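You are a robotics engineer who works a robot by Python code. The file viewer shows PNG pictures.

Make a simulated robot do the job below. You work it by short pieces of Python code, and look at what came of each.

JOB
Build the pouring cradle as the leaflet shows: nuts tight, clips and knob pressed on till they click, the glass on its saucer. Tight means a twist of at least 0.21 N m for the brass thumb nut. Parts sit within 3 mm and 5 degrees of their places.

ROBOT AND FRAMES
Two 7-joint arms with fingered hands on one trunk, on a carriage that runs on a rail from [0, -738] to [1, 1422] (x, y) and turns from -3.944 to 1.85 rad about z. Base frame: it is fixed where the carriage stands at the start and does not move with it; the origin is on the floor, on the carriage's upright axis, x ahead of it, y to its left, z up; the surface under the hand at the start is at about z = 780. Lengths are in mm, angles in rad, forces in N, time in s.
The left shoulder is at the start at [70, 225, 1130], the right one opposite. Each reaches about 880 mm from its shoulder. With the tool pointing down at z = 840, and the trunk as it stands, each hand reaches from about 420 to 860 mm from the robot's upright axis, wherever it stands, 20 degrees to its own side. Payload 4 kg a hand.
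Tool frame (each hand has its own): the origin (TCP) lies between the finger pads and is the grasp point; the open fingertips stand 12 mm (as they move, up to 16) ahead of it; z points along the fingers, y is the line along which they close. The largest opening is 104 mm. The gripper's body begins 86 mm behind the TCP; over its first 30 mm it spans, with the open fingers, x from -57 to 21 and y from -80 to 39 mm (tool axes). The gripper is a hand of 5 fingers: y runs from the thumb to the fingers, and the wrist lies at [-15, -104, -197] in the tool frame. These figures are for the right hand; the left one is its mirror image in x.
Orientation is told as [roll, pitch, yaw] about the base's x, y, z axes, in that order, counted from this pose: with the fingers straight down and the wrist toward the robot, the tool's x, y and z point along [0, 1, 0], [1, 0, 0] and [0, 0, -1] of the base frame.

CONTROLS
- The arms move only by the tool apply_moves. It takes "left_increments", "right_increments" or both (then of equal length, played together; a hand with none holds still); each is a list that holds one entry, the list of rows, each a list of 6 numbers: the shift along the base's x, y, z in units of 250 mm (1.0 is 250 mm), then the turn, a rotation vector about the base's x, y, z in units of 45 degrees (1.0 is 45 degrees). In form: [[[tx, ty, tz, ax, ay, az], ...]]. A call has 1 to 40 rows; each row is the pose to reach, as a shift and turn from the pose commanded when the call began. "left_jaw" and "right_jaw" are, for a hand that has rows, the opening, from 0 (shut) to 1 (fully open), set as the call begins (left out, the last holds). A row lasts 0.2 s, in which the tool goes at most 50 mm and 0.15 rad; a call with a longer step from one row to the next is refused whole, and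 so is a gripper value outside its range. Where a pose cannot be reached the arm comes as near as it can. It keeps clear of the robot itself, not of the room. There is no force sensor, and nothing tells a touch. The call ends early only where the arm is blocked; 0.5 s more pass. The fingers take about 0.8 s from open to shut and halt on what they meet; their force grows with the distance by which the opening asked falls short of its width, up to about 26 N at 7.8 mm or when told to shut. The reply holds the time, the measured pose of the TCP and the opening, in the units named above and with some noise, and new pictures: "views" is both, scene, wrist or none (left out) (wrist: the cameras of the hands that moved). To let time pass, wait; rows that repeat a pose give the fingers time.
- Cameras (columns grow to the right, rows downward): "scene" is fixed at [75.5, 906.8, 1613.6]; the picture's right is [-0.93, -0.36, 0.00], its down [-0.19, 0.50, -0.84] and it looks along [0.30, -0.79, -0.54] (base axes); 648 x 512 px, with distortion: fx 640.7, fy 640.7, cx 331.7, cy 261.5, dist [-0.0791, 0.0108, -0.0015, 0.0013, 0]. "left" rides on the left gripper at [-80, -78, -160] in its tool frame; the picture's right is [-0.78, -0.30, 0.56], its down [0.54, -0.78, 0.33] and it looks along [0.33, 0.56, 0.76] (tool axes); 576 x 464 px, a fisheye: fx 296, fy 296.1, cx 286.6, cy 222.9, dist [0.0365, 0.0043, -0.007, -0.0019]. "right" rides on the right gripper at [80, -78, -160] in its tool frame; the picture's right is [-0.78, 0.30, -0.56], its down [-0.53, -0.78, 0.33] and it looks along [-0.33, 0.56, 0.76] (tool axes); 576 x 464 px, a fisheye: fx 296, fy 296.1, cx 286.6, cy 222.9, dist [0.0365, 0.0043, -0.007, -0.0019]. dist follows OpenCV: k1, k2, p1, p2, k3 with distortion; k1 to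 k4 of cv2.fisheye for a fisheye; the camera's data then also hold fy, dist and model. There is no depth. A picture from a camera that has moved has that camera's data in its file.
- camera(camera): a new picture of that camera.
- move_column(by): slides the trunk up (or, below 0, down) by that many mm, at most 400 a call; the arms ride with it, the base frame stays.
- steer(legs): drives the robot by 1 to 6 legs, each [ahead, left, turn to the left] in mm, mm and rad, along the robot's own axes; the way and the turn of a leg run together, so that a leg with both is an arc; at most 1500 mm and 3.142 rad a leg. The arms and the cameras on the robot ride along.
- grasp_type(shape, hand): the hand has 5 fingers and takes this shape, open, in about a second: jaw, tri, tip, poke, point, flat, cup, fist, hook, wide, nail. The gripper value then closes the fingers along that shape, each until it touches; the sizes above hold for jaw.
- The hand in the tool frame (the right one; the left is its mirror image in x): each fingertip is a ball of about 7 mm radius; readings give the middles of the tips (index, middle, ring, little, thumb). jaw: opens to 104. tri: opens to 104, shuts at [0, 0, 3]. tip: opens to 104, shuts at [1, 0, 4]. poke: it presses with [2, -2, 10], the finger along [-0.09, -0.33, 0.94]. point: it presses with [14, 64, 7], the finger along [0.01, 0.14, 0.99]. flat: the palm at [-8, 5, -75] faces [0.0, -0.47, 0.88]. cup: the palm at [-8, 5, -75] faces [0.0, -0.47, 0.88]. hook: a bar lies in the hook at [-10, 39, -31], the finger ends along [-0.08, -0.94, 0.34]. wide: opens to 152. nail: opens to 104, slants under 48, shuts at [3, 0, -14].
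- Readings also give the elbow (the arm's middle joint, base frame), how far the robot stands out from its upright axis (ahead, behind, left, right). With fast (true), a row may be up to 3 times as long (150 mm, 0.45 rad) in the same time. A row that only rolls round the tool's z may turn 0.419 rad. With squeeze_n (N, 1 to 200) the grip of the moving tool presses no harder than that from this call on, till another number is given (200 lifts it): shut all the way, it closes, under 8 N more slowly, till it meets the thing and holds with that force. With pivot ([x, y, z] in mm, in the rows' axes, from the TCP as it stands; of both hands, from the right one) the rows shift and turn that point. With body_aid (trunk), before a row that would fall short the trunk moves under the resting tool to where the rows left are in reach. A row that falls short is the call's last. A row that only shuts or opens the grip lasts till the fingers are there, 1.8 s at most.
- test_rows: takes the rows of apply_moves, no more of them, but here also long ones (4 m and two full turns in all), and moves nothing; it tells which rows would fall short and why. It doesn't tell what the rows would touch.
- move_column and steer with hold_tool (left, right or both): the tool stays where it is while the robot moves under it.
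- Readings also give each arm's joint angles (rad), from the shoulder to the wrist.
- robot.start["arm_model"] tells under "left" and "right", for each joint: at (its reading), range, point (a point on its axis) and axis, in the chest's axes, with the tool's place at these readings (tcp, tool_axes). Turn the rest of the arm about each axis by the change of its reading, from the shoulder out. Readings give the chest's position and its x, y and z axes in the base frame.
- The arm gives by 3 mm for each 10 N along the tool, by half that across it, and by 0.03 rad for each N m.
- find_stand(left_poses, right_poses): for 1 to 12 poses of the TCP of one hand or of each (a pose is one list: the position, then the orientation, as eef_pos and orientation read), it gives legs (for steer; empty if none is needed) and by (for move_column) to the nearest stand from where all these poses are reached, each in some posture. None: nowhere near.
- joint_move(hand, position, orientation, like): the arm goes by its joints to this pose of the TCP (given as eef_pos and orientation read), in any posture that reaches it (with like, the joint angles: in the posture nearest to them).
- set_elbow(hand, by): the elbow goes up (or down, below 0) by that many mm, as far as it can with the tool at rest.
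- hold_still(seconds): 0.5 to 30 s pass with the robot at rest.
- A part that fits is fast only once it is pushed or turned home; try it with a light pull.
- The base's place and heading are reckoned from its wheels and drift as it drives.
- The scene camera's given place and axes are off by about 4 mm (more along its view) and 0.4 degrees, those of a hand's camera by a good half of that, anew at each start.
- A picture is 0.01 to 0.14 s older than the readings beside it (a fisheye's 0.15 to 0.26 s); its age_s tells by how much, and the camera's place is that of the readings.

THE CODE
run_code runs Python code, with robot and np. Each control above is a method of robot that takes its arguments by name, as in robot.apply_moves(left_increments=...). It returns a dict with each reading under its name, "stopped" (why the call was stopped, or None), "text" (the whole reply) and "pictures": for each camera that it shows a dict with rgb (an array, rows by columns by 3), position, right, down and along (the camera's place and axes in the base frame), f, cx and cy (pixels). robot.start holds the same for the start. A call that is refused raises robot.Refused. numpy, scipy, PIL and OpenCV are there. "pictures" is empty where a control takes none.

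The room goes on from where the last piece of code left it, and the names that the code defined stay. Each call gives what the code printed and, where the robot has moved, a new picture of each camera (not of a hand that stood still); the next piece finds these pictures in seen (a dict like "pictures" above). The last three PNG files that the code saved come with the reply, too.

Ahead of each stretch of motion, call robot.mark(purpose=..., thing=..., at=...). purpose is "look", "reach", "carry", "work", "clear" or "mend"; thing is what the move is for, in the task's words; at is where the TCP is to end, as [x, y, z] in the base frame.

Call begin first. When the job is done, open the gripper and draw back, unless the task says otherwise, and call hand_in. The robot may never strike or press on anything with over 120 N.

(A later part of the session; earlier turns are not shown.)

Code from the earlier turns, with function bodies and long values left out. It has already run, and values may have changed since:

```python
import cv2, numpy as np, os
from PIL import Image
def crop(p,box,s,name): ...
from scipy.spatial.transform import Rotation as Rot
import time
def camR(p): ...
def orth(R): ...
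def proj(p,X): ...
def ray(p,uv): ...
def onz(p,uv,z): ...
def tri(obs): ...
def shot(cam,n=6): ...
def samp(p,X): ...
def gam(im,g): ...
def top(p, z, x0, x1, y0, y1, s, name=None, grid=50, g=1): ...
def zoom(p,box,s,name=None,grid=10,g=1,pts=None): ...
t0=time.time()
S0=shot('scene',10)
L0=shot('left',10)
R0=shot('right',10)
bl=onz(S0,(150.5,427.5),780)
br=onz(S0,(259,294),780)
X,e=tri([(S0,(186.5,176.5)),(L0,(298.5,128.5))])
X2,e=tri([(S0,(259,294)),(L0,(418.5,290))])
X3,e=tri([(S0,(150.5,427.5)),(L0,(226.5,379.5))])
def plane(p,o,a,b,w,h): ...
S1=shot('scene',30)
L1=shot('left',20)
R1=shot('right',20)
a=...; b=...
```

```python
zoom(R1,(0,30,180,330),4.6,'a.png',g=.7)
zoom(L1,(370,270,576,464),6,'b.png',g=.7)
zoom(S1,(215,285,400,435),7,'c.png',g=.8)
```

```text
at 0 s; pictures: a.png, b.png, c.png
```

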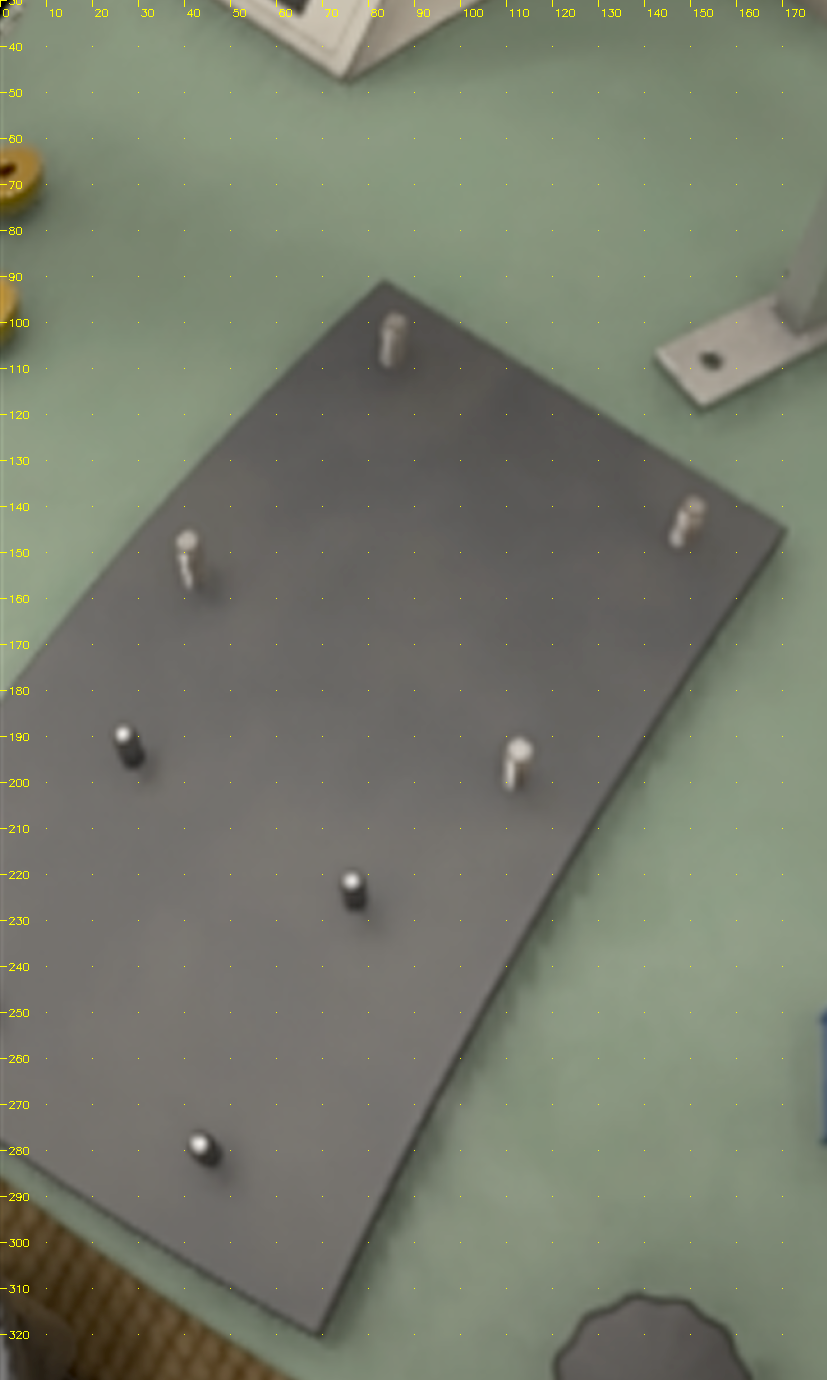

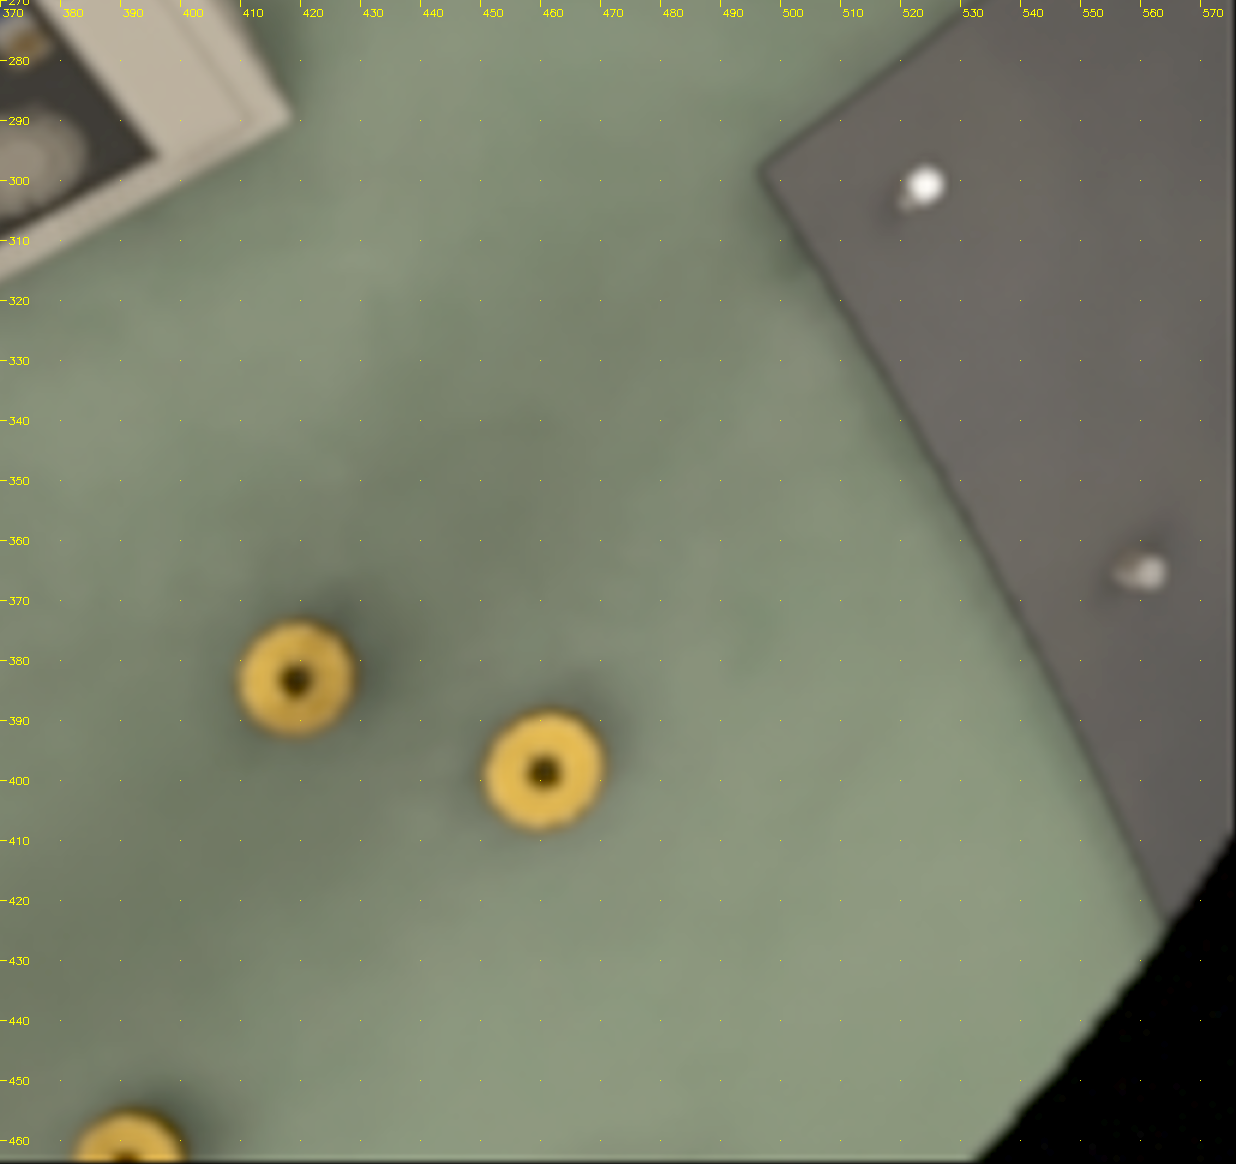

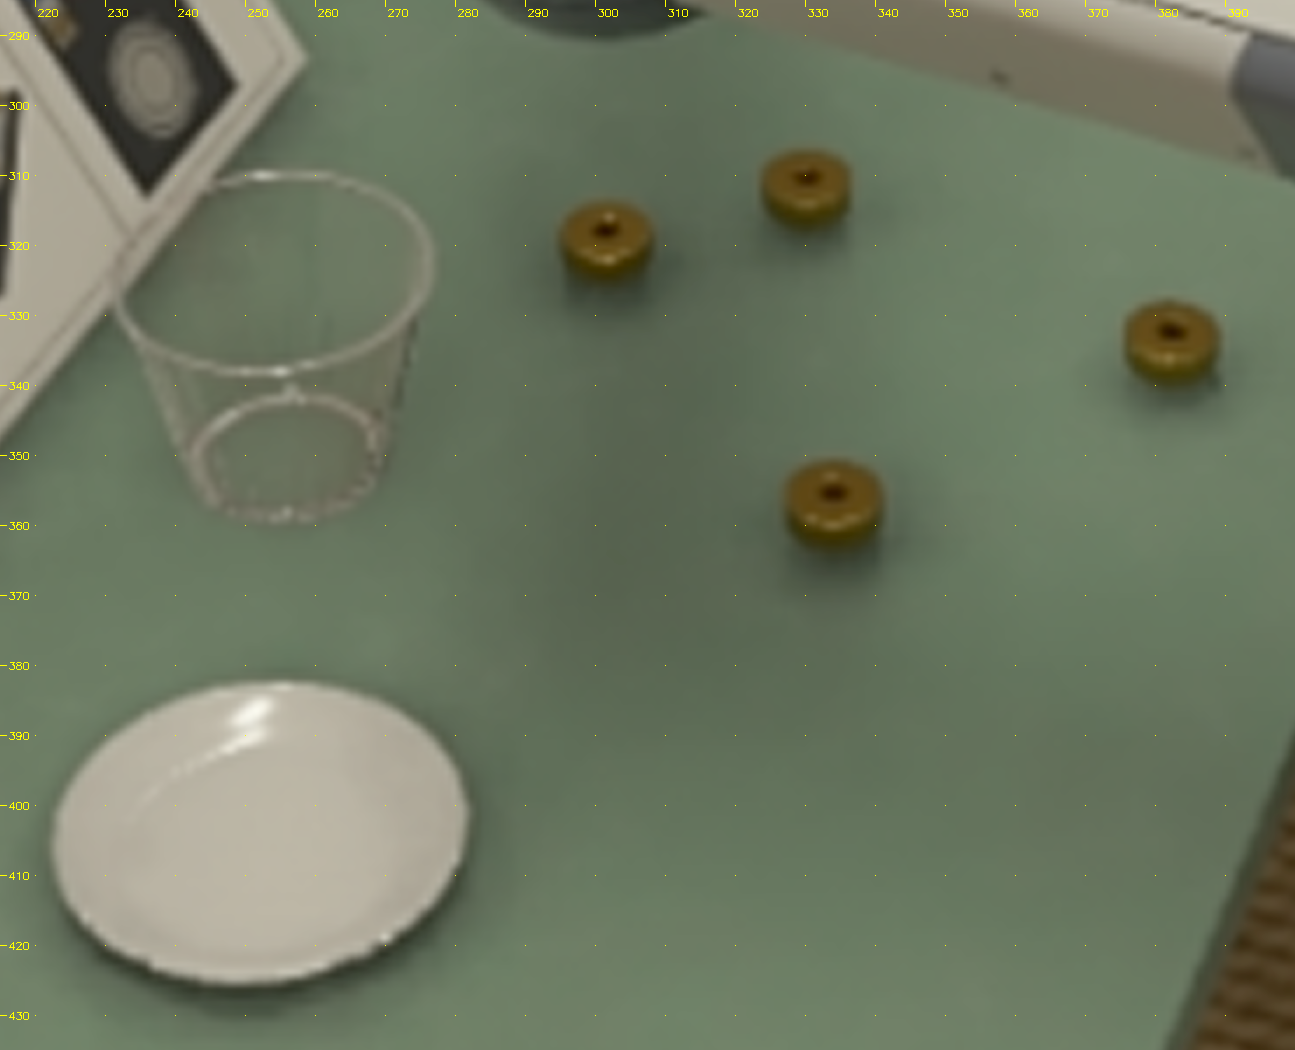

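```python
from scipy.optimize import least_squares
CAL={'left':np.zeros(6),'right':np.zeros(6),'scene':np.zeros(6)}
def corr(p,c):
    R=orth(camR(p)); q=dict(p)
    q['position']=p['position']+R.T@c[:3]
    R2=Rot.from_rotvec(c[3:]*1e-3).as_matrix().T@R
    q['right'],q['down'],q['along']=R2
    return q
V={}
for n,p,c in (('S1',S1,'scene'),('L1',L1,'left'),('R1',R1,'right')):
    p['cam']=c; V[n]=p
def C(p):
    if isinstance(p,str): p=V[p]
    return corr(p,CAL[p['cam']]+p.get('dv',0))
OBS=[]
def ob(v,**k):
    for n,uv in k.items():
        for o in [o for o in OBS if o[0]==v and o[1]==n]: OBS.remove(o)
        OBS.append((v,n,tuple(uv)))
ob('S1',n1=(301.5,317.9),n2=(330.3,310.4),n3=(334,355.3),Bh1=(344.4,218),Bp1=(330.8,165.8),Bp2=(322.6,164.1),lf=(248.9,297.3))
ob('L1',n1=(419.3,383.5),n2=(460.7,398.7),n3=(391,464.5),Ah1=(537,223.8),Ah2=(511,165.4),sFL=(524.3,300.7),sNL=(561.6,365.3),cFL=(496.6,298.3),Ap1=(541.8,150.4),Ap2=(532.4,134.2),lf=(396.5,296))
ob('R1',n1=(1.3,67),Ah1=(154.5,108.3),Ah2=(196.3,88),sFL=(85.8,100),sNL=(40.8,147.4),cFL=(83.5,90.7),Ap1=(199.4,38.9),Ap2=(210.4,36.2),Bh1=(226.8,184.7),Bp1=(281.6,122.7),Bp2=(287.6,113.6))
SAMEZ=[['n1','n2','n3'],['Ah1','Ah2','Bh1'],['Ap1','Ap2','Bp1','Bp2'],['sFL','sNL']]
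PT={}
def bundle(extra=None,sv=(0.3,0.5),sig=0.3,verbose=True):
    names=sorted({o[1] for o in OBS if sum(q[1]==o[1] for q in OBS)>1})
    obs=[o for o in OBS if o[1] in names]
    vs=sorted({o[0] for o in obs if V[o[0]]['cam']!='scene'})
    cams=['left','right','scene']
    X0=[tri([(C(v),uv) for v,m,uv in obs if m==n])[0] for n in names]
    x0=np.concatenate([CAL[c] for c in cams]+[np.zeros(6*len(vs))]+X0)
    byv={}
    for v,m,uv in obs: byv.setdefault(v,[]).append((names.index(m),uv))
    def un(x): return {c:x[6*i:6*i+6] for i,c in enumerate(cams)},{v:x[18+6*i:24+6*i] for i,v in enumerate(vs)},x[18+6*len(vs):].reshape(-1,3)
    def f(x):
        cal,dv,X=un(x); r=[]
        for v,l in byv.items():
            p=corr(V[v],cal[V[v]['cam']]+dv.get(v,0))
            r.append(((proj(p,X[[i for i,_ in l]])-np.array([u for _,u in l]))/sig).ravel())
        for c in cams: r.append(cal[c]/(np.array([4,4,6,7,7,7]) if c=='scene' else np.array([2.4,2.4,3.5,4.2,4.2,4.2])))
        for v in vs: r.append(dv[v]/np.repeat(sv,3))
        P=dict(zip(names,X))
        for g in SAMEZ:
            z=np.array([P[n][2] for n in g if n in P])
            if len(z)>1: r.append((z-z.mean())/0.1)
        if extra: r.append(np.array(extra(P),float))
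        return np.concatenate(r)
    s=least_squares(f,x0,loss='soft_l1',f_scale=2)
    cal,dv,X=un(s.x); CAL.update(cal); PT.update(dict(zip(names,X)))
    for v in vs: V[v]['dv']=dv[v]
    cov=np.linalg.inv(s.jac.T@s.jac); sd=np.sqrt(np.diag(cov)); c_,d_,X_=un(sd)
    if verbose:
        for c in cams: print(c,CAL[c],c_[c])
        for n,x,e in zip(names,X,X_): print(n,x,e,' '.join('%s:%.1f'%(v,np.linalg.norm(proj(C(v),x)-uv)) for v,m,uv in obs if m==n))
bundle()
```

```text
left [-0.03  3.06  4.03  0.26 -2.51  1.42] [2.05 2.41 2.75 3.08 3.67 3.31]
right [ 3.87 -0.2  -1.67 -0.49  1.41 -0.89] [2.6  2.15 2.67 3.31 3.26 2.91]
scene [-1.23  0.34  1.62 -2.17 -0.52  1.46] [3.49 3.58 5.65 2.51 2.62 4.34]
Ah1 [ 626.23 -315.75  790.64] [3.01 2.55 3.72] L1:0.0 R1:0.1
Ah2 [ 726.73 -343.59  790.64] [3.49 2.69 3.73] L1:0.1 R1:0.2
Ap1 [ 663.73 -325.97  932.77] [3.04 2.43 3.15] L1:0.1 R1:0.1
Ap2 [ 686.43 -332.44  932.76] [3.15 2.46 3.16] L1:0.1 R1:0.2
Bh1 [ 580.98 -493.58  790.62] [2.95 3.   3.73] S1:0.2 R1:0.1
Bp1 [ 619.71 -495.86  932.77] [3.   2.9  3.16] S1:0.3 R1:0.2
Bp2 [ 644.23 -497.04  932.79] [3.1  2.93 3.16] S1:0.4 R1:0.2
cFL [ 569.66 -202.64  794.07] [2.76 2.4  3.54] L1:0.3 R1:0.4
lf [647.63 -73.87 798.4 ] [2.85 2.44 3.37] S1:0.1 L1:0.0
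n1 [513.27 -49.78 797.31] [2.58 2.4  3.21] S1:0.1 L1:0.1 R1:0.1
n2 [467.22 -95.35 797.3 ] [2.52 2.38 3.21] S1:0.2 L1:0.1
n3 [408.82  35.64 797.32] [2.49 2.55 3.21] S1:0.1 L1:0.1
sFL [ 544.74 -231.37  814.23] [2.67 2.37 3.33] L1:0.1 R1:0.1
sNL [ 441.18 -237.22  814.23] [2.46 2.35 3.33] L1:0.1 R1:0.1
at 0 s; pictures: none, as the robot has not moved
```

```python
R00=np.array([[0,1,0],[1,0,0],[0,0,-1.]]).T
def Rori(o): return Rot.from_euler('xyz',o).as_matrix()@R00
def oriR(R): return Rot.from_matrix(R@R00.T).as_euler('xyz')
ST=dict(robot.start)
def tool(h,st=None):
    st=st or ST
    return np.array(st[h+'_eef_pos'],float),Rori(st[h+'_orientation'])
def toolplane(p,h,o,a,b,w,hh,s,st=None,g=.7):
    t,R=tool(h,st); U,W=np.meshgrid(np.arange(int(w*s))/s,np.arange(int(hh*s))/s)
    X=t+(np.array(o)+U[...,None]*np.array(a)+W[...,None]*np.array(b))@R.T
    return np.ascontiguousarray(gam(samp(p,X),g))
im=toolplane(C('S1'),'right',(0,100,-260),(0,-1,0),(0,0,1),280,300,3)
for k in range(0,300,20):
    cv2.putText(im,str(k-260),(0,k*3+4),0,.4,(255,255,0)); cv2.putText(im,str(100-k),(k*3-8,12),0,.4,(255,255,0))
    for j in range(0,280,20): cv2.circle(im,(j*3,k*3),1,(255,255,0),-1)
Image.fromarray(im).save('a.png')
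zoom(S1,(190,40,330,200),6,'b.png',g=.7)
AM=robot.start['arm_model']
def fk(h,q,chest=(0,0,1130.),frames=False):
    m=AM[h]; R=np.eye(3); t=np.zeros(3); ax=[];pt=[]
    for i in range(7):
        a=np.array(m['axis'][i]);a=a/np.linalg.norm(a); p=np.array(m['point'][i])
        ax.append(R@a); pt.append(R@p+t+chest)
        Ri=Rot.from_rotvec(a*(q[i]-m['at'][i])).as_matrix()
        t=R@(p-Ri@p)+t; R=R@Ri
    P=R@np.array(m['tcp'])+t+chest; Rt=orth(R@np.array(m['tool_axes']).T)
    return (P,Rt,np.array(ax),np.array(pt)) if frames else (P,Rt)
for h in ('left','right'):
    P,Rt,ax,pt=fk(h,np.zeros(7),frames=True); print(h,P,Rt,ax,pt,sep='\n')
```

```text
left
[ 34.89 209.81 249.64]
[[ 0.   0.8 -0.6]
 [ 1.  -0.  -0. ]
 [-0.  -0.6 -0.8]]
[[ 0. -1.  0.]
 [ 1.  0.  0.]
 [-0.  0.  1.]
 [ 0. -1.  0.]
 [-0.  0.  1.]
 [ 0. -1.  0.]
 [-0.  0.  1.]]
[[  70.    155.   1130.  ]
 [  70.    225.   1130.  ]
 [  70.05  224.96 1028.07]
 [  90.06  224.94  790.06]
 [  70.    224.92  687.72]
 [  70.1   224.9   470.09]
 [  70.11  224.83  415.03]]
right
[  34.82 -209.98  249.66]
[[-0.   0.8 -0.6]
 [ 1.   0.   0. ]
 [ 0.  -0.6 -0.8]]
[[ 0. -1.  0.]
 [-1.  0. -0.]
 [ 0.  0. -1.]
 [ 0. -1. -0.]
 [ 0.  0. -1.]
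 [ 0. -1. -0.]
 [ 0.  0. -1.]]
[[  70.   -155.   1130.  ]
 [  70.   -225.   1130.  ]
 [  69.96 -224.98 1027.95]
 [  90.03 -225.    789.96]
 [  70.03 -224.96  687.63]
 [  70.1  -224.98  470.05]
 [  70.07 -224.96  415.07]]
at 0 s; pictures: a.png, b.png
```

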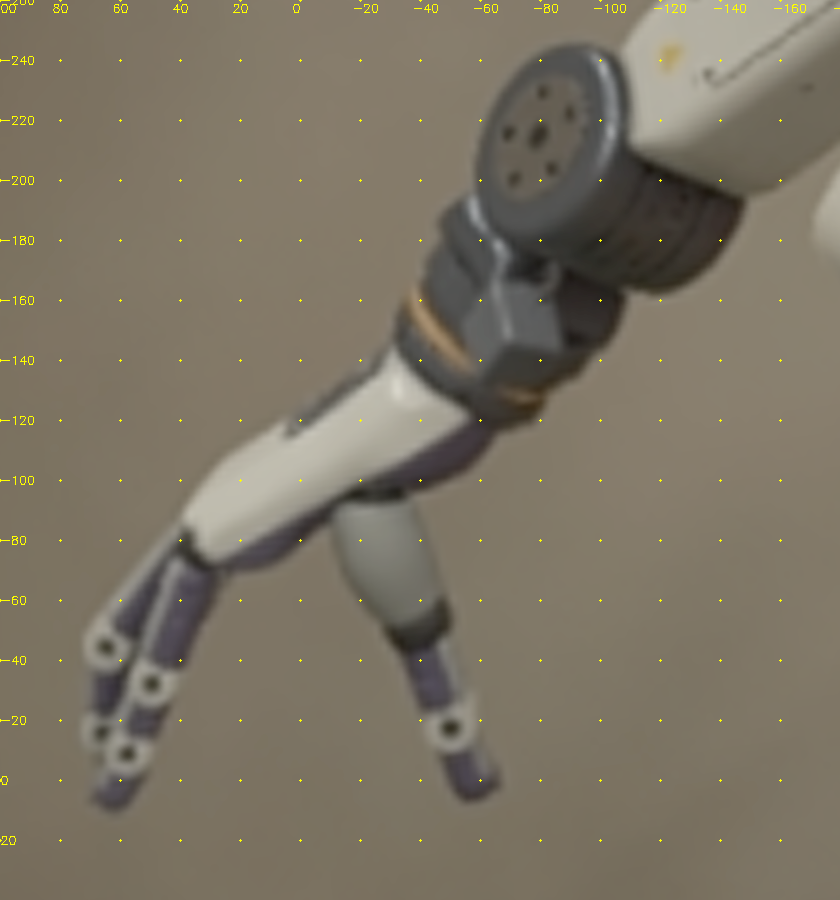

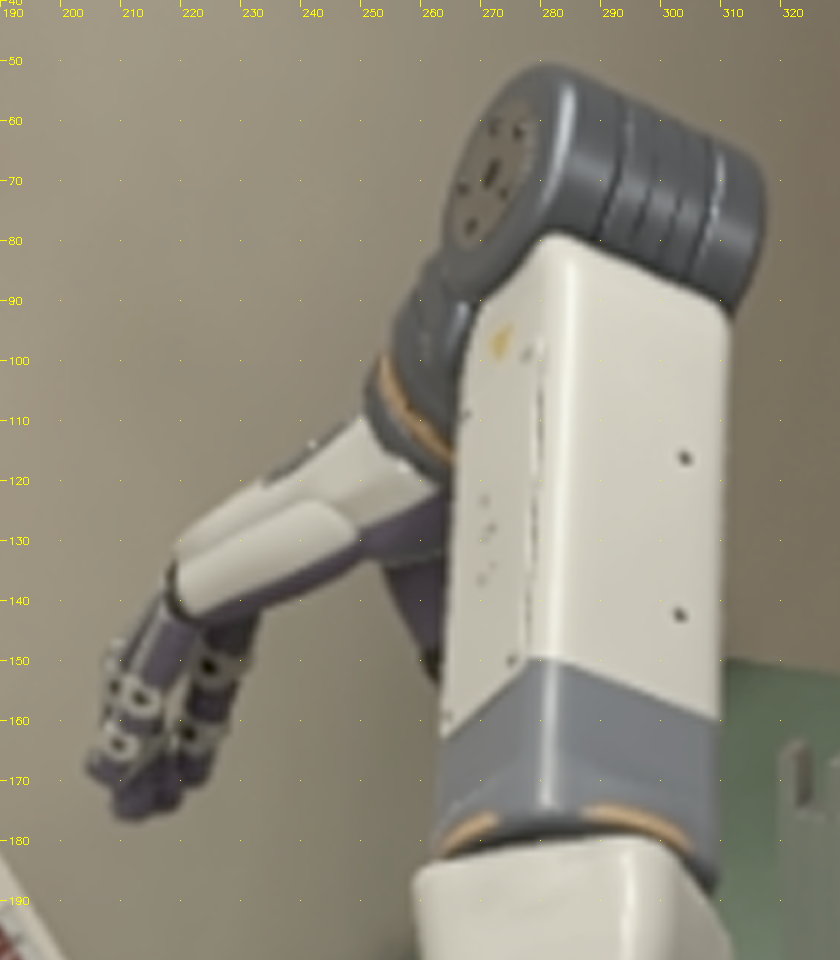

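```python
def Rz(a): return Rot.from_euler('z',a,degrees=True).as_matrix()
def Ry(a): return Rot.from_euler('y',a,degrees=True).as_matrix()
def Rx(a): return Rot.from_euler('x',a,degrees=True).as_matrix()
def rv(R): return Rot.from_matrix(R).as_rotvec()
def rod(a,t):
    K=np.array([[0,-a[2],a[1]],[a[2],0,-a[0]],[-a[1],a[0],0]]); return np.eye(3)+np.sin(t)*K+(1-np.cos(t))*K@K
RNG=np.array(AM['left']['range'])
Z0={h:fk(h,np.zeros(7),frames=True) for h in AM}
def allik(h,P,R,chest=(0,0,1130.),n=72):
    # all postures over the elbow swivel
    sg=1 if h=='left' else -1
    S=np.array(chest)+(70,225*sg,0); P0_,R0_=Z0[h][:2]
    w=R0_.T@(np.array([70,225*sg,470.])-P0_); W=P+R@w; d=W-S; L=np.linalg.norm(d)
    u=np.array([20,0,-340.]); f0=np.array([-20,0,-320.]); ny=np.array([0,-1.,0])
    qs=np.linspace(.12,2.5133,200); Ls=np.array([np.linalg.norm(u+rod(ny,q)@f0) for q in qs])
    if L>Ls[0] or L<Ls[-1]: return []
    q3=np.interp(-L,-Ls,qs); R3=rod(ny,q3); d0=u+R3@f0
    A=Rot.align_vectors([d/L],[d0/np.linalg.norm(d0)])[0].as_matrix(); out=[]
    for s in np.linspace(0,2*np.pi,n,endpoint=False):
        Rs=rod(d/L,s)@A
        a,b,c=Rot.from_matrix(Rs).as_euler('YXZ')
        a2,b2,c2=Rot.from_matrix((Rs@R3).T@R@R0_.T).as_euler('ZYZ')
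        wr=lambda x:(x+np.pi)%(2*np.pi)-np.pi
        for (aa,bb,cc) in ((a,b,c),(a+np.pi,np.pi-b,c+np.pi)):
            for (e,f,g) in ((a2,b2,c2),(a2+np.pi,-b2,c2+np.pi)):
                q=wr(np.array([-aa,bb*sg,cc*sg,q3,e*sg,-f,g*sg]))
                m=np.minimum(q-RNG[:,0],RNG[:,1]-q).min()
                if m>0: out.append((q,S+Rs@u,m))
    return out
for h in AM:
    P,R=tool(h); sol=allik(h,P,R); q0=np.array(ST[h+'_joint angles'])
    b=min(sol,key=lambda s:np.abs(s[0]-q0).max()); print(h,len(sol),b,q0)
print('table corner',onz(C('R1'),(349,438),784),onz(C('R1'),(380,330),784), onz(C('S1'),(487,178),784),onz(C('S1'),(315,150),784))
def track(h,poses,q,chest):
    # follow a path from posture q, keeping away from the joint limits
    out=[]
    for P,R in poses:
        sol=[s for s in allik(h,P,R,chest,n=90) if np.abs(s[0]-q).max()<.6]
        if not sol: return out
        b=min(sol,key=lambda s:np.sum((s[0]-q)**2)+.02/(s[2]+.02)*.3); q=b[0]; out.append(b)
    return out
for by in (0,-280):
  for h in ('left','right'):
    for nm,p in (('NL',(441,-237)),('FR',(551,-357))):
        s=''
        for yaw in range(-150,151,30):
            sol=[x for x in allik(h,np.array([*p,808.]),Rz(yaw)@R00,(0,by,1130)) if x[1][2]>900]
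            s+=' %d:%s'%(yaw,'%.1f'%max(x[2] for x in sol) if sol else '--')
        print(by,h,nm,s)
def mkrows(poses,p0,R0_): return [[list(np.r_[(p-p0)/250,rv(R@R0_.T)/(np.pi/4)]) for p,R in poses]]
p0,r0=tool('right')
r=robot.test_rows(right_increments=mkrows([(np.array([550,-450,1000.]),Rz(45)@R00),(np.array([551,-357,808.]),Rz(90)@R00),(np.array([551,-357,808.]),Rz(130)@R00)],p0,r0))
print(r)
```

```text
left 58 (array([ 1.51, -0.06, -0.93,  1.27,  0.66, -1.84,  0.95]), array([ 408.66,  189.85, 1121.58]), np.float64(0.16590185266244517)) [ 1.51 -0.05 -0.93  1.27  0.66 -1.84  0.95]
right 74 (array([ 0.23,  2.56, -0.83,  2.04, -0.11,  0.4 ,  2.27]), array([  20.38, -425.15, 1401.07]), np.float64(0.009364592875852562)) [ 0.22  2.56 -0.83  2.04 -0.09  0.4   2.25]
table corner [ 269.3  -893.75  784.  ] [ 499.45 -913.07  784.  ] [ 270.1 -890.1  784. ] [ 832.84 -901.    784.  ]
0 left NL  -150:-- -120:0.2 -90:0.3 -60:0.3 -30:0.2 0:0.1 30:-- 60:-- 90:-- 120:-- 150:--
0 left FR  -150:-- -120:-- -90:-- -60:-- -30:-- 0:-- 30:-- 60:-- 90:-- 120:-- 150:--
0 right NL  -150:0.4 -120:0.3 -90:0.3 -60:0.3 -30:0.2 0:0.2 30:0.3 60:0.4 90:0.6 120:0.7 150:0.6
0 right FR  -150:0.3 -120:0.3 -90:0.4 -60:0.5 -30:0.6 0:0.6 30:0.8 60:1.0 90:0.8 120:0.5 150:0.3
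-280 left NL  -150:0.7 -120:0.8 -90:0.6 -60:0.4 -30:0.3 0:0.3 30:0.4 60:0.4 90:0.4 120:0.4 150:0.4
-280 left FR  -150:0.2 -120:0.5 -90:0.7 -60:0.7 -30:0.7 0:0.5 30:0.4 60:0.2 90:0.0 120:-- 150:--
-280 right NL  -150:0.3 -120:0.2 -90:0.2 -60:0.3 -30:0.4 0:0.5 30:0.5 60:0.5 90:0.7 120:0.8 150:0.6
-280 right FR  -150:0.3 -120:0.3 -90:0.4 -60:0.4 -30:0.5 0:0.6 30:0.6 60:0.8 90:1.0 120:0.8 150:0.5
{'stopped': None, 'text': 'right hand would fall short: row 3 (row 3: joint 1, 2 at its end (1 is at the shoulder); short by 1.0 mm and 0.681 rad; another posture of the arm reaches the last pose; with body_aid the robot looks for a place from which the rows are in reach)\nright fingertips at the last pose, as now bent (base frame): [[509.0, -317.0, 805.0], [521.0, -305.0, 804.0], [534.0, -294.0, 808.0], [547.0, -286.0, 827.0], [589.0, -403.0, 806.0]]', 'right hand would fall short': 'row 3 (row 3: joint 1, 2 at its end (1 is at the shoulder); short by 1.0 mm and 0.681 rad; another posture of the arm reaches the last pose; with body_aid the robot looks for a place from which the rows are in reach)', 'right fingertips at the last pose, as now bent (base frame)': [[509.0, -317.0, 805.0], [521.0, -305.0, 804.0], [534.0, -294.0, 808.0], [547.0, -286.0, 827.0], [589.0, -403.0, 806.0]], 'pictures': {}}
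at 0 s; pictures: scene
```

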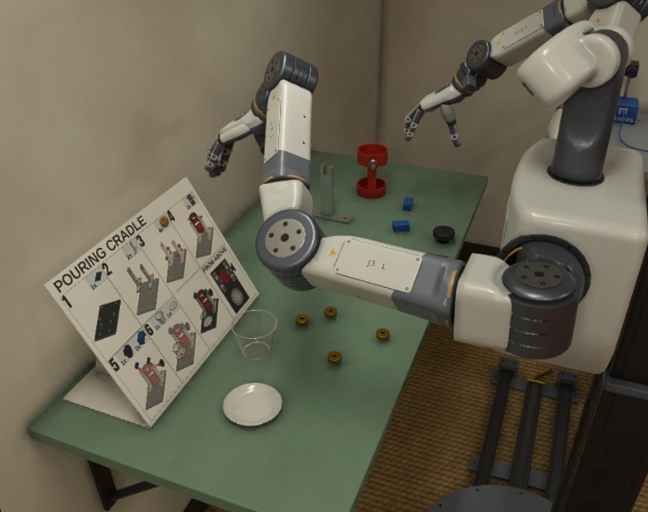

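```python
def Y(yaw): return Rz(yaw)@R00
KN=Rz(3)@np.array([[0,0,1],[1,0,0],[0,1,0.]]).T
keys=[('A75',(676,-330,890),Y(75)),('B87',(633,-497,890),Y(87)),('Apl',(493,-234,900),Y(93)),('Bpl',(500,-360,900),Y(93)),
('FL50',(545,-231,808),Y(50)),('FL135',(545,-231,808),Y(135)),('FR135',(551,-357,808),Y(135)),
('NL-45',(441,-237,808),Y(-45)),('NL-130',(441,-237,808),Y(-130)),('NR-45',(447,-363,808),Y(-45)),('NR-130',(447,-363,808),Y(-130)),
('nut4',(340,-70,794),Y(-20)),('crad',(570,-680,890),Y(17)),('knob',(505,-410,918),KN),('knobp',(313,-485,810),Y(20))]
def swivel(h,P,R,E,chest):
    sg=1 if h=='left' else -1
    S=np.array(chest)+(70,225*sg,0); W=P+R@np.array([15*sg,-104.3,-197.]); d=(W-S)/np.linalg.norm(W-S)
    dn=np.array([0,0,-1.]); dn-=d*(d@dn); dn/=np.linalg.norm(dn); o=np.cross(d,dn)*sg
    return np.degrees(np.arctan2((E-S)@o,(E-S)@dn))
for by,cz in ((0,1130),(-150,1130),(-150,1300)):
    print('base',by,cz)
    for nm,p,R in keys:
        p=np.array(p,float); sol=allik('right',p,R,(0,by,cz),n=120)
        sw=np.array([swivel('right',p,R,s[1],(0,by,cz)) for s in sol]); s=''
        for t in (30,60,90):
            c=[x for x,w in zip(sol,sw) if abs(w-t)<2]
            if c:
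                b=max(c,key=lambda x:x[2]); s+=' | %s z%d m%.1f'%(' '.join('%4.1f'%v for v in b[0]),b[1][2],b[2])
            else: s+=' | '+'-'*45
        print('%7s'%nm,s)
```

```text
base 0 1130
    A75  |  1.1  0.5 -0.3  0.7  1.2 -1.7 -1.3 z1021 m0.3 |  1.3  0.6 -0.9  0.7 -1.5  1.5  1.8 z1056 m0.5 |  1.5  0.7 -1.5  0.7  2.2 -1.3 -1.4 z1106 m0.7
    B87  | --------------------------------------------- | --------------------------------------------- | ---------------------------------------------
    Apl  |  0.6  0.5 -0.2  1.7 -1.8  2.0  2.2 z906 m0.0 |  0.8  0.9 -0.6  1.7 -1.4  1.6  2.2 z993 m0.4 |  1.5  1.1 -1.5  1.7 -1.1  1.2  2.0 z1112 m0.8
    Bpl  | --------------------------------------------- |  0.8  1.0 -0.5  1.5  1.8 -1.7 -1.3 z1012 m0.3 |  1.5  1.2 -1.6  1.5  2.2 -1.4 -1.4 z1118 m0.6
   FL50  |  0.4  0.5 -0.1  1.8  0.9 -1.5 -0.5 z862 m0.5 |  0.6  0.9 -0.6  1.8  1.2 -1.2 -0.3 z947 m0.7 |  1.2  1.1 -1.5  1.8  1.5 -0.8 -0.2 z1064 m0.7
  FL135  | --------------------------------------------- |  1.0  0.6 -0.9  1.1 -1.5  1.9  1.3 z989 m0.1 |  1.4  0.7 -1.6  1.1  2.1 -1.6 -1.9 z1069 m0.4
  FR135  | --------------------------------------------- |  1.1  0.7 -0.9  0.9  1.6 -2.0 -2.2 z1006 m0.0 |  1.3  0.8 -1.5  0.9 -1.1  1.8  0.9 z1068 m0.2
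  NL-45  | --------------------------------------------- | --------------------------------------------- |  1.3  0.9 -1.7  2.3  0.7 -1.8  2.2 z1066 m0.2
 NL-130  | --------------------------------------------- | --------------------------------------------- | ---------------------------------------------
  NR-45  |  0.1  0.5  0.0  2.2  0.0 -1.8  0.9 z830 m0.2 |  0.2  0.9 -0.3  2.2  0.3 -1.8  1.4 z928 m0.2 |  0.9  1.3 -1.3  2.2  0.6 -1.5  1.8 z1061 m0.3
 NR-130  | --------------------------------------------- | --------------------------------------------- | ---------------------------------------------
   nut4  | --------------------------------------------- | --------------------------------------------- |  1.4  0.3 -2.0  2.4  0.7 -1.9  2.4 z1055 m0.1
   crad  |  1.0  1.0 -0.1  0.6  1.1 -1.4 -1.0 z1044 m0.5 |  1.1  1.1 -0.7  0.6  1.6 -1.3 -1.0 z1072 m0.5 |  1.4  1.2 -1.5  0.6  2.1 -1.1 -1.0 z1109 m0.5
   knob  |  0.2  0.7  0.4  1.2  2.1 -1.5  0.1 z875 m0.5 |  0.1  0.9  0.0  1.2  2.5 -1.3 -0.1 z934 m0.3 |  0.3  1.2 -0.5  1.2 -0.1  1.2  2.8 z1013 m0.2
  knobp  | -0.3  0.4  0.9  2.1  1.1 -1.7 -0.7 z840 m0.3 | -0.7  0.7  0.9  2.1  1.3 -1.3 -0.5 z937 m0.4 |  1.9  2.2 -2.1  2.1  1.6 -0.8 -0.5 z1067 m0.4
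base -150 1130
    A75  |  1.1  0.3 -0.4  1.0 -2.0  1.6  2.1 z986 m0.4 |  1.2  0.5 -1.0  1.0  1.6 -1.4 -1.0 z1038 m0.6 |  1.5  0.6 -1.6  1.0 -1.1  1.1  2.1 z1109 m0.9
    B87  |  1.1  0.5 -0.3  0.9  1.2 -1.9 -1.5 z1005 m0.1 |  1.2  0.7 -0.9  0.9  1.7 -1.7 -1.4 z1048 m0.3 |  1.5  0.8 -1.5  0.9  2.2 -1.5 -1.5 z1107 m0.6
    Apl  |  0.7  0.3 -0.4  1.8 -1.9  1.8  2.4 z904 m0.2 |  1.0  0.7 -0.9  1.8  1.6 -1.4 -0.7 z994 m0.6 |  1.5  0.8 -1.6  1.8  1.9 -1.0 -0.7 z1116 m0.7
    Bpl  |  0.7  0.5 -0.2  1.7  1.4 -1.9 -0.9 z911 m0.1 |  0.9  0.9 -0.7  1.7  1.7 -1.5 -0.9 z1000 m0.5 |  1.5  1.0 -1.6  1.7 -1.1  1.1  2.1 z1119 m0.8
   FL50  |  0.5  0.3 -0.5  1.8  0.7 -1.5 -0.2 z857 m0.5 |  0.8  0.6 -0.9  1.8  1.0 -1.2  0.1 z943 m0.7 |  1.3  0.7 -1.6  1.8  1.2 -0.8  0.3 z1060 m0.7
  FL135  |  0.9  0.2 -0.6  1.1  1.2 -2.0 -1.7 z931 m0.0 |  1.1  0.3 -1.1  1.1 -1.5  1.7  1.5 z989 m0.3 |  1.4  0.4 -1.6  1.1  2.1 -1.4 -1.7 z1067 m0.6
  FR135  | --------------------------------------------- |  1.0  0.5 -0.9  1.1  1.6 -1.9 -1.8 z987 m0.1 |  1.3  0.6 -1.5  1.1  2.1 -1.6 -1.9 z1064 m0.4
  NL-45  | --------------------------------------------- | --------------------------------------------- |  1.4  0.4 -1.8  2.1 -2.2  1.9 -0.7 z1069 m0.1
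 NL-130  | --------------------------------------------- | --------------------------------------------- |  1.4  0.3 -1.7  1.6 -1.5  2.0  0.5 z1063 m0.0
  NR-45  | --------------------------------------------- | --------------------------------------------- |  1.3  0.8 -1.7  2.2  0.7 -1.8  2.2 z1058 m0.2
 NR-130  | --------------------------------------------- | --------------------------------------------- | ---------------------------------------------
   nut4  | --------------------------------------------- | --------------------------------------------- |  1.4 -0.1 -1.9  2.0  0.9 -1.9  2.5 z1057 m0.1
   crad  |  0.5  0.8  0.2  1.4  1.0 -1.5 -0.5 z942 m0.5 |  0.6  1.1 -0.2  1.4  1.4 -1.2 -0.4 z1013 m0.8 |  1.3  1.4 -1.4  1.4  1.8 -0.9 -0.4 z1110 m1.1
   knob  |  0.1  0.5  0.3  1.7  1.9 -1.2  0.3 z835 m0.8 |  0.0  0.9 -0.1  1.7  2.4 -0.9  0.0 z909 m0.4 |  0.3  1.2 -0.7  1.7 -0.0  0.7  2.6 z1010 m0.4
  knobp  | -0.4  0.3  0.6  2.5  0.9 -1.6 -0.4 z827 m0.0 | -0.7  0.7  0.6  2.5  1.0 -1.2 -0.1 z925 m0.0 |  2.0  2.1 -2.4  2.5  0.9 -0.8  0.3 z1058 m0.0
base -150 1300
    A75  |  0.9  0.3 -0.5  0.7  1.1 -1.3 -1.3 z1113 m0.7 |  1.0  0.4 -1.0  0.7  1.6 -1.2 -1.3 z1147 m0.7 |  1.2  0.4 -1.6  0.7  2.1 -1.0 -1.3 z1192 m0.7
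    B87  |  1.0  0.4 -0.3  0.5  1.1 -1.6 -1.8 z1144 m0.4 |  1.1  0.5 -0.9  0.5  1.6 -1.5 -1.8 z1164 m0.4 |  1.2  0.6 -1.4  0.5  2.2 -1.4 -1.8 z1190 m0.4
    Apl  |  0.5  0.3 -0.5  1.6 -2.1  1.6  2.1 z1018 m0.4 |  0.7  0.6 -1.0  1.6  1.4 -1.2 -0.9 z1092 m0.8 |  1.2  0.7 -1.6  1.6  1.8 -0.8 -0.9 z1193 m0.9
    Bpl  |  0.4  0.4 -0.2  1.5  1.2 -1.7 -1.3 z1024 m0.3 |  0.6  0.8 -0.7  1.5  1.5 -1.4 -1.2 z1096 m0.7 |  1.1  0.9 -1.5  1.5 -1.2  1.0  1.9 z1195 m1.0
   FL50  |  0.4  0.3 -0.6  1.5  0.7 -1.0 -0.4 z999 m0.7 |  0.6  0.5 -1.1  1.5  0.9 -0.8 -0.1 z1063 m0.9 |  1.0  0.6 -1.6  1.5  1.0 -0.5  0.2 z1139 m0.9
  FL135  |  0.8  0.0 -0.6  0.7  1.0 -1.7 -2.1 z1080 m0.3 |  0.9  0.2 -1.1  0.7 -1.6  1.5  1.1 z1108 m0.5 |  1.1  0.2 -1.6  0.7  2.0 -1.4 -2.0 z1146 m0.6
  FR135  |  0.8  0.2 -0.5  0.6 -2.2  1.8  0.9 z1083 m0.2 |  0.9  0.3 -1.0  0.6 -1.7  1.6  0.9 z1111 m0.4 |  1.1  0.4 -1.5  0.6  2.0 -1.5 -2.2 z1148 m0.5
  NL-45  |  0.3  0.3 -1.0  1.7 -0.2 -1.8  1.7 z986 m0.2 |  0.7  0.4 -1.5  1.7  0.2 -1.8  2.1 z1053 m0.2 |  1.1  0.3 -2.0  1.7  0.6 -1.7  2.5 z1144 m0.3
 NL-130  | --------------------------------------------- | --------------------------------------------- |  1.1  0.1 -1.8  1.2 -1.7  1.7  0.3 z1148 m0.3
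  NR-45  |  0.1  0.4 -0.6  1.9 -0.3 -1.6  1.4 z983 m0.4 |  0.4  0.7 -1.1  1.9  0.0 -1.7  1.8 z1049 m0.3 |  1.0  0.7 -1.8  1.9  0.4 -1.6  2.3 z1139 m0.4
 NR-130  | --------------------------------------------- | --------------------------------------------- |  1.1  0.5 -1.7  1.4 -1.9  1.8  0.2 z1145 m0.2
   nut4  |  0.4  0.0 -1.5  1.6 -0.2 -1.8  1.7 z986 m0.2 |  0.8  0.0 -1.8  1.6  0.2 -1.8  2.1 z1049 m0.2 |  1.1 -0.2 -2.2  1.6  0.6 -1.6  2.5 z1136 m0.2
   crad  |  0.4  0.7  0.2  1.2  0.9 -1.2 -0.8 z1060 m0.8 |  0.4  0.9 -0.2  1.2  1.3 -1.0 -0.6 z1116 m1.0 |  0.7  1.2 -1.0  1.2  1.7 -0.7 -0.6 z1192 m1.1
   knob  |  0.1  0.4  0.2  1.2  2.0 -1.3 -0.2 z991 m0.7 |  0.1  0.7 -0.3  1.2  2.5 -1.1 -0.4 z1035 m0.3 |  0.3  0.9 -0.9  1.2 -0.0  1.0  2.4 z1094 m0.6
  knobp  | -0.5  0.1  0.5  2.1  0.7 -1.2 -0.8 z997 m0.4 | -0.7  0.5  0.2  2.1  0.8 -0.9 -0.4 z1057 m0.4 | -0.7  1.0 -0.0  2.1  0.6 -0.6  0.2 z1140 m0.4
at 0 s; pictures: none, as the robot has not moved
```

```python
def YL(h,yaw,lean):
    # lean>0: turned about the pinch line, index side down
    return Rz(yaw)@R00@Ry(lean if h=='left' else -lean)
print(YL('left',-90,30)[:,2],YL('right',90,30)[:,2])
def table(h,keys,chest,sws=(40,60,80)):
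    for nm,p,R in keys:
        p=np.array(p,float); sol=[s for s in allik(h,p,R,chest,n=120) if s[0][5]<0]
        sw=np.array([swivel(h,p,R,s[1],chest) for s in sol]); s=''
        for t in sws:
            c=[x for x,w in zip(sol,sw) if abs(w-t)<2]
            if c:
                b=max(c,key=lambda x:x[2]); s+=' | %s z%d m%.1f'%(' '.join('%4.1f'%v for v in b[0]),b[1][2],b[2])
            else: s+=' | '+'-'*45
        print('%7s'%nm,s)
l='left'
kl=[('A',(676,-330,900),YL(l,-105,15)),('Apl',(493,-234,910),YL(l,-87,15)),('n1',(513,-50,795),YL(l,-60,0)),('n4',(340,-70,795),YL(l,-60,35)),
('FL-50',(545,-231,808),YL(l,-50,0)),('FL-130',(545,-231,808),YL(l,-130,0)),('FR-50',(551,-357,808),YL(l,-50,-10)),('FR-130',(551,-357,808),YL(l,-130,0)),('FR-130',(551,-357,808),YL(l,-130,-10)),
('NL-40',(441,-237,808),YL(l,-40,35)),('NL-140',(441,-237,808),YL(l,-140,35)),('NR-40',(447,-363,808),YL(l,-40,35)),('NR-140',(447,-363,808),YL(l,-140,35)),
('sauc',(503,200,795),YL(l,-30,0)),('saucp',(345,-297,810),YL(l,-60,0))]
r_='right'
kr=[('B',(633,-497,900),YL(r_,87,10)),('Bpl',(500,-360,910),YL(r_,93,10)),('crad',(570,-680,890),Y(17)),('cradp',(497,-297,930),Y(3)),('knob',(505,-410,918),KN),('knobp',(313,-485,810),Y(60)),('clip',(497,-234,950),Y(93)),('clip2',(445,-625,800),Y(5))]
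for ch in ((0,-290,1130),(0,-290,1230)):
    print(ch); table(l,kl,ch); table(r_,kr,ch)
```

```text
[ 0.5   0.   -0.87] [ 0.5  -0.   -0.87]
(0, -290, 1130)
      A  |  1.2  0.0 -0.8  0.8  1.3 -1.4 -1.3 z1023 m0.4 |  1.3  0.1 -1.1  0.8  1.6 -1.3 -1.3 z1051 m0.5 |  1.4  0.2 -1.4  0.8  1.9 -1.1 -1.4 z1091 m0.6
    Apl  |  0.8  0.5 -0.6  2.0  1.1 -1.6 -0.6 z916 m0.5 |  1.0  0.6 -0.9  2.0  1.3 -1.3 -0.5 z980 m0.5 |  1.3  0.8 -1.4  2.0  1.4 -1.0 -0.4 z1072 m0.5
     n1  |  0.4  0.6 -0.2  1.8  1.1 -1.5 -0.6 z879 m0.5 |  0.5  0.9 -0.5  1.8  1.3 -1.2 -0.6 z935 m0.7 |  0.8  1.1 -1.0  1.8  1.5 -0.9 -0.5 z1015 m0.7
     n4  | --------------------------------------------- | --------------------------------------------- | ---------------------------------------------
  FL-50  |  0.6  0.4 -0.7  1.8  0.8 -1.4 -0.1 z883 m0.6 |  0.9  0.6 -1.0  1.8  1.0 -1.1  0.1 z949 m0.7 |  1.1  0.7 -1.4  1.8  1.1 -0.9  0.3 z1018 m0.7
 FL-130  |  0.9  0.2 -0.8  1.2  1.4 -1.8 -1.5 z946 m0.2 |  1.1  0.3 -1.1  1.2  1.7 -1.7 -1.5 z985 m0.3 |  1.3  0.4 -1.4  1.2  2.0 -1.5 -1.6 z1039 m0.5
  FR-50  |  0.8  0.2 -0.8  1.5  0.8 -1.3  0.1 z900 m0.6 |  1.0  0.3 -1.2  1.5  1.0 -1.1  0.2 z958 m0.7 |  1.3  0.4 -1.5  1.5  1.2 -0.8  0.4 z1029 m0.8
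 FR-130  |  1.1 -0.1 -0.9  0.9  1.4 -1.7 -1.5 z976 m0.3 |  1.2  0.0 -1.2  0.9  1.7 -1.6 -1.5 z1005 m0.4 |  1.3  0.1 -1.5  0.9  2.0 -1.4 -1.5 z1046 m0.5
 FR-130  |  1.2 -0.2 -0.9  0.5  1.3 -1.8 -1.6 z1014 m0.2 |  1.2 -0.2 -1.2  0.5  1.6 -1.7 -1.6 z1029 m0.2 |  1.3 -0.1 -1.5  0.5  2.0 -1.6 -1.6 z1052 m0.3
  NL-40  |  0.5  0.4 -1.1  2.2 -0.1 -1.7  0.2 z852 m0.3 |  0.9  0.5 -1.4  2.2  0.1 -1.7  0.6 z925 m0.3 |  1.2  0.5 -1.7  2.2  0.2 -1.7  0.9 z1000 m0.3
 NL-140  |  0.5  0.5 -0.5  1.9  1.4 -1.5 -1.8 z865 m0.5 |  0.7  0.7 -0.9  1.9  1.6 -1.2 -1.8 z932 m0.6 |  1.0  0.8 -1.3  1.9  1.8 -0.9 -1.9 z1002 m0.6
  NR-40  |  0.6  0.0 -1.3  1.9 -0.2 -1.8  0.3 z859 m0.2 |  0.9  0.1 -1.5  1.9  0.1 -1.8  0.6 z925 m0.2 |  1.2  0.1 -1.8  1.9  0.3 -1.7  0.9 z1007 m0.3
 NR-140  |  0.6  0.3 -0.8  1.8  1.3 -1.3 -1.6 z873 m0.7 |  0.9  0.4 -1.2  1.8  1.5 -1.1 -1.6 z937 m0.7 |  1.1  0.5 -1.5  1.8  1.7 -0.8 -1.6 z1004 m0.7
   sauc  |  0.2  0.8  0.3  1.5  1.1 -1.4 -0.7 z897 m0.6 |  0.1  1.0  0.1  1.5  1.4 -1.2 -0.6 z955 m0.8 |  0.1  1.2 -0.1  1.5  1.6 -1.0 -0.6 z1015 m1.0
  saucp  |  0.5  0.5 -0.9  2.3  0.6 -1.5  0.2 z856 m0.2 |  0.8  0.6 -1.2  2.3  0.7 -1.3  0.5 z921 m0.2 |  1.2  0.6 -1.6  2.3  0.7 -1.1  0.8 z1012 m0.2
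      B  |  1.0  0.5 -0.5  1.3  1.3 -1.6 -1.1 z971 m0.4 |  1.1  0.7 -0.9  1.3  1.6 -1.4 -1.1 z1024 m0.6 |  1.4  0.8 -1.3  1.3  1.9 -1.2 -1.1 z1079 m0.8
    Bpl  |  0.8  0.4 -0.6  1.9  1.3 -1.6 -0.7 z920 m0.4 |  1.0  0.7 -0.9  1.9  1.5 -1.3 -0.6 z991 m0.6 |  1.4  0.8 -1.4  1.9  1.7 -1.0 -0.6 z1079 m0.6
   crad  |  0.5  0.8 -0.1  1.7  1.0 -1.5 -0.1 z930 m0.5 |  0.6  1.0 -0.3  1.7  1.1 -1.3  0.0 z988 m0.7 |  0.9  1.3 -0.9  1.7  1.3 -1.0  0.1 z1069 m0.8
  cradp  | --------------------------------------------- |  1.1  0.3 -1.1  2.0  0.6 -1.9  1.2 z989 m0.1 |  1.4  0.4 -1.4  2.0  0.8 -1.7  1.5 z1081 m0.3
   knob  |  0.1  0.6 -0.1  1.9  1.9 -0.7  0.4 z842 m0.6 |  0.2  0.8 -0.4  1.9  2.3 -0.5  0.1 z901 m0.6 | ---------------------------------------------
  knobp  | -0.2  0.6  0.1  2.5  1.0 -1.5 -0.4 z855 m0.0 | -0.2  0.9 -0.1  2.5  1.1 -1.3 -0.3 z919 m0.0 | -0.1  1.2 -0.3  2.5  1.1 -1.0 -0.1 z1010 m0.0
   clip  |  1.0  0.1 -0.7  1.6  1.3 -1.7 -0.5 z963 m0.3 |  1.2  0.3 -1.1  1.6  1.5 -1.4 -0.4 z1026 m0.6 |  1.5  0.4 -1.4  1.6  1.8 -1.1 -0.4 z1104 m0.8
  clip2  | -0.1  0.7  0.2  2.2  0.6 -1.4  0.2 z860 m0.3 | -0.1  0.9  0.0  2.2  0.7 -1.2  0.4 z924 m0.3 | -0.1  1.2 -0.2  2.2  0.7 -1.0  0.7 z1014 m0.3
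(0, -290, 1230)
      A  |  1.1 -0.0 -0.8  0.7  1.3 -1.3 -1.5 z1087 m0.4 |  1.2  0.1 -1.1  0.7  1.6 -1.2 -1.5 z1114 m0.5 |  1.3  0.1 -1.4  0.7  1.9 -1.0 -1.5 z1142 m0.5
    Apl  |  0.5  0.5 -0.6  1.9  1.0 -1.4 -0.7 z973 m0.6 |  0.8  0.6 -0.9  1.9  1.1 -1.2 -0.6 z1032 m0.6 |  1.1  0.8 -1.4  1.9  1.2 -0.9 -0.5 z1116 m0.6
     n1  |  0.3  0.6 -0.2  1.6  1.1 -1.3 -0.8 z952 m0.7 |  0.4  0.8 -0.6  1.6  1.3 -1.0 -0.7 z1007 m0.9 |  0.6  1.0 -1.0  1.6  1.4 -0.8 -0.7 z1065 m0.9
     n4  | -0.7  0.4 -0.1  2.3  0.3 -0.8 -0.9 z972 m0.2 | -0.6  0.8 -0.3  2.3  0.1 -0.7 -0.4 z1009 m0.2 | -0.3  1.1 -0.7  2.3 -0.2 -0.7  0.1 z1055 m0.2
  FL-50  |  0.5  0.4 -0.7  1.6  0.8 -1.1 -0.2 z962 m0.8 |  0.7  0.5 -1.1  1.6  0.9 -0.9  0.0 z1010 m0.9 |  1.0  0.6 -1.5  1.6  1.0 -0.7  0.2 z1079 m0.9
 FL-130  |  0.9  0.2 -0.8  0.9  1.3 -1.7 -1.7 z1020 m0.3 |  1.0  0.3 -1.1  0.9  1.6 -1.5 -1.7 z1055 m0.5 |  1.1  0.3 -1.5  0.9  1.9 -1.4 -1.7 z1091 m0.6
  FR-50  |  0.7  0.2 -0.9  1.4  0.8 -1.1 -0.0 z976 m0.6 |  0.9  0.3 -1.2  1.4  1.0 -0.9  0.1 z1024 m0.7 |  1.1  0.3 -1.5  1.4  1.1 -0.7  0.3 z1075 m0.7
 FR-130  |  1.0 -0.1 -0.9  0.6  1.3 -1.6 -1.7 z1057 m0.3 |  1.1 -0.1 -1.2  0.6  1.6 -1.4 -1.7 z1077 m0.3 |  1.2 -0.1 -1.6  0.6  2.0 -1.3 -1.8 z1102 m0.3
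 FR-130  | --------------------------------------------- | --------------------------------------------- | ---------------------------------------------
  NL-40  |  0.4  0.4 -1.2  2.0 -0.3 -1.4  0.3 z934 m0.5 |  0.7  0.5 -1.5  2.0 -0.1 -1.5  0.6 z990 m0.5 |  1.0  0.4 -1.9  2.0  0.0 -1.5  1.0 z1059 m0.5
 NL-140  |  0.3  0.5 -0.6  1.7  1.4 -1.4 -2.1 z943 m0.6 |  0.6  0.7 -1.0  1.7  1.6 -1.1 -2.0 z998 m0.8 |  0.8  0.8 -1.3  1.7  1.8 -0.9 -2.1 z1056 m0.8
  NR-40  |  0.6  0.1 -1.4  1.7 -0.3 -1.6  0.5 z946 m0.4 |  0.8  0.1 -1.6  1.7 -0.1 -1.6  0.7 z993 m0.4 |  1.1  0.0 -1.9  1.7  0.2 -1.6  1.0 z1061 m0.4
 NR-140  |  0.5  0.3 -0.9  1.6  1.3 -1.2 -1.9 z952 m0.7 |  0.8  0.4 -1.3  1.6  1.5 -0.9 -1.8 z1006 m0.8 |  1.0  0.4 -1.6  1.6  1.8 -0.7 -1.8 z1062 m0.8
   sauc  |  0.1  0.7  0.2  1.4  1.1 -1.2 -0.9 z974 m0.8 |  0.1  0.9 -0.0  1.4  1.4 -1.0 -0.8 z1024 m1.0 |  0.1  1.1 -0.3  1.4  1.6 -0.8 -0.8 z1075 m1.1
  saucp  |  0.3  0.5 -1.0  2.1  0.5 -1.2  0.1 z940 m0.4 |  0.6  0.6 -1.4  2.1  0.5 -1.0  0.4 z1000 m0.4 |  1.0  0.6 -1.7  2.1  0.4 -0.9  0.7 z1063 m0.4
      B  |  0.8  0.5 -0.5  1.2  1.3 -1.5 -1.3 z1033 m0.6 |  0.9  0.6 -0.8  1.2  1.5 -1.3 -1.2 z1074 m0.7 |  1.2  0.7 -1.3  1.2  1.8 -1.1 -1.3 z1132 m1.0
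    Bpl  |  0.6  0.5 -0.6  1.8  1.2 -1.4 -0.9 z986 m0.6 |  0.8  0.6 -0.9  1.8  1.3 -1.2 -0.8 z1044 m0.7 |  1.1  0.8 -1.4  1.8  1.5 -0.9 -0.7 z1125 m0.7
   crad  |  0.3  0.7 -0.0  1.6  0.9 -1.3 -0.2 z991 m0.7 |  0.4  0.9 -0.3  1.6  1.0 -1.1 -0.1 z1044 m0.9 |  0.6  1.2 -0.8  1.6  1.2 -0.8  0.1 z1119 m0.9
  cradp  |  0.7  0.2 -0.9  2.0  0.2 -1.8  1.0 z978 m0.2 |  1.0  0.4 -1.2  2.0  0.4 -1.7  1.3 z1050 m0.3 |  1.2  0.4 -1.5  2.0  0.6 -1.6  1.5 z1125 m0.5
   knob  |  0.0  0.5 -0.2  1.6  2.1 -0.8 -0.0 z926 m0.8 |  0.1  0.7 -0.5  1.6  2.5 -0.6 -0.3 z971 m0.3 | ---------------------------------------------
  knobp  | -0.4  0.5 -0.0  2.3  0.9 -1.3 -0.7 z951 m0.2 | -0.4  0.8 -0.2  2.3  0.9 -1.1 -0.5 z999 m0.2 | -0.2  1.1 -0.5  2.3  0.9 -0.8 -0.2 z1069 m0.2
   clip  |  0.9  0.2 -0.8  1.6  1.2 -1.5 -0.6 z1018 m0.5 |  1.1  0.3 -1.1  1.6  1.4 -1.2 -0.5 z1080 m0.7 |  1.3  0.4 -1.5  1.6  1.6 -1.0 -0.5 z1145 m0.8
  clip2  | -0.2  0.5  0.1  2.0  0.5 -1.2  0.1 z938 m0.5 | -0.2  0.8 -0.1  2.0  0.5 -1.0  0.4 z998 m0.5 | -0.1  1.1 -0.4  2.0  0.5 -0.8  0.7 z1071 m0.5
at 0 s; pictures: none, as the robot has not moved
```

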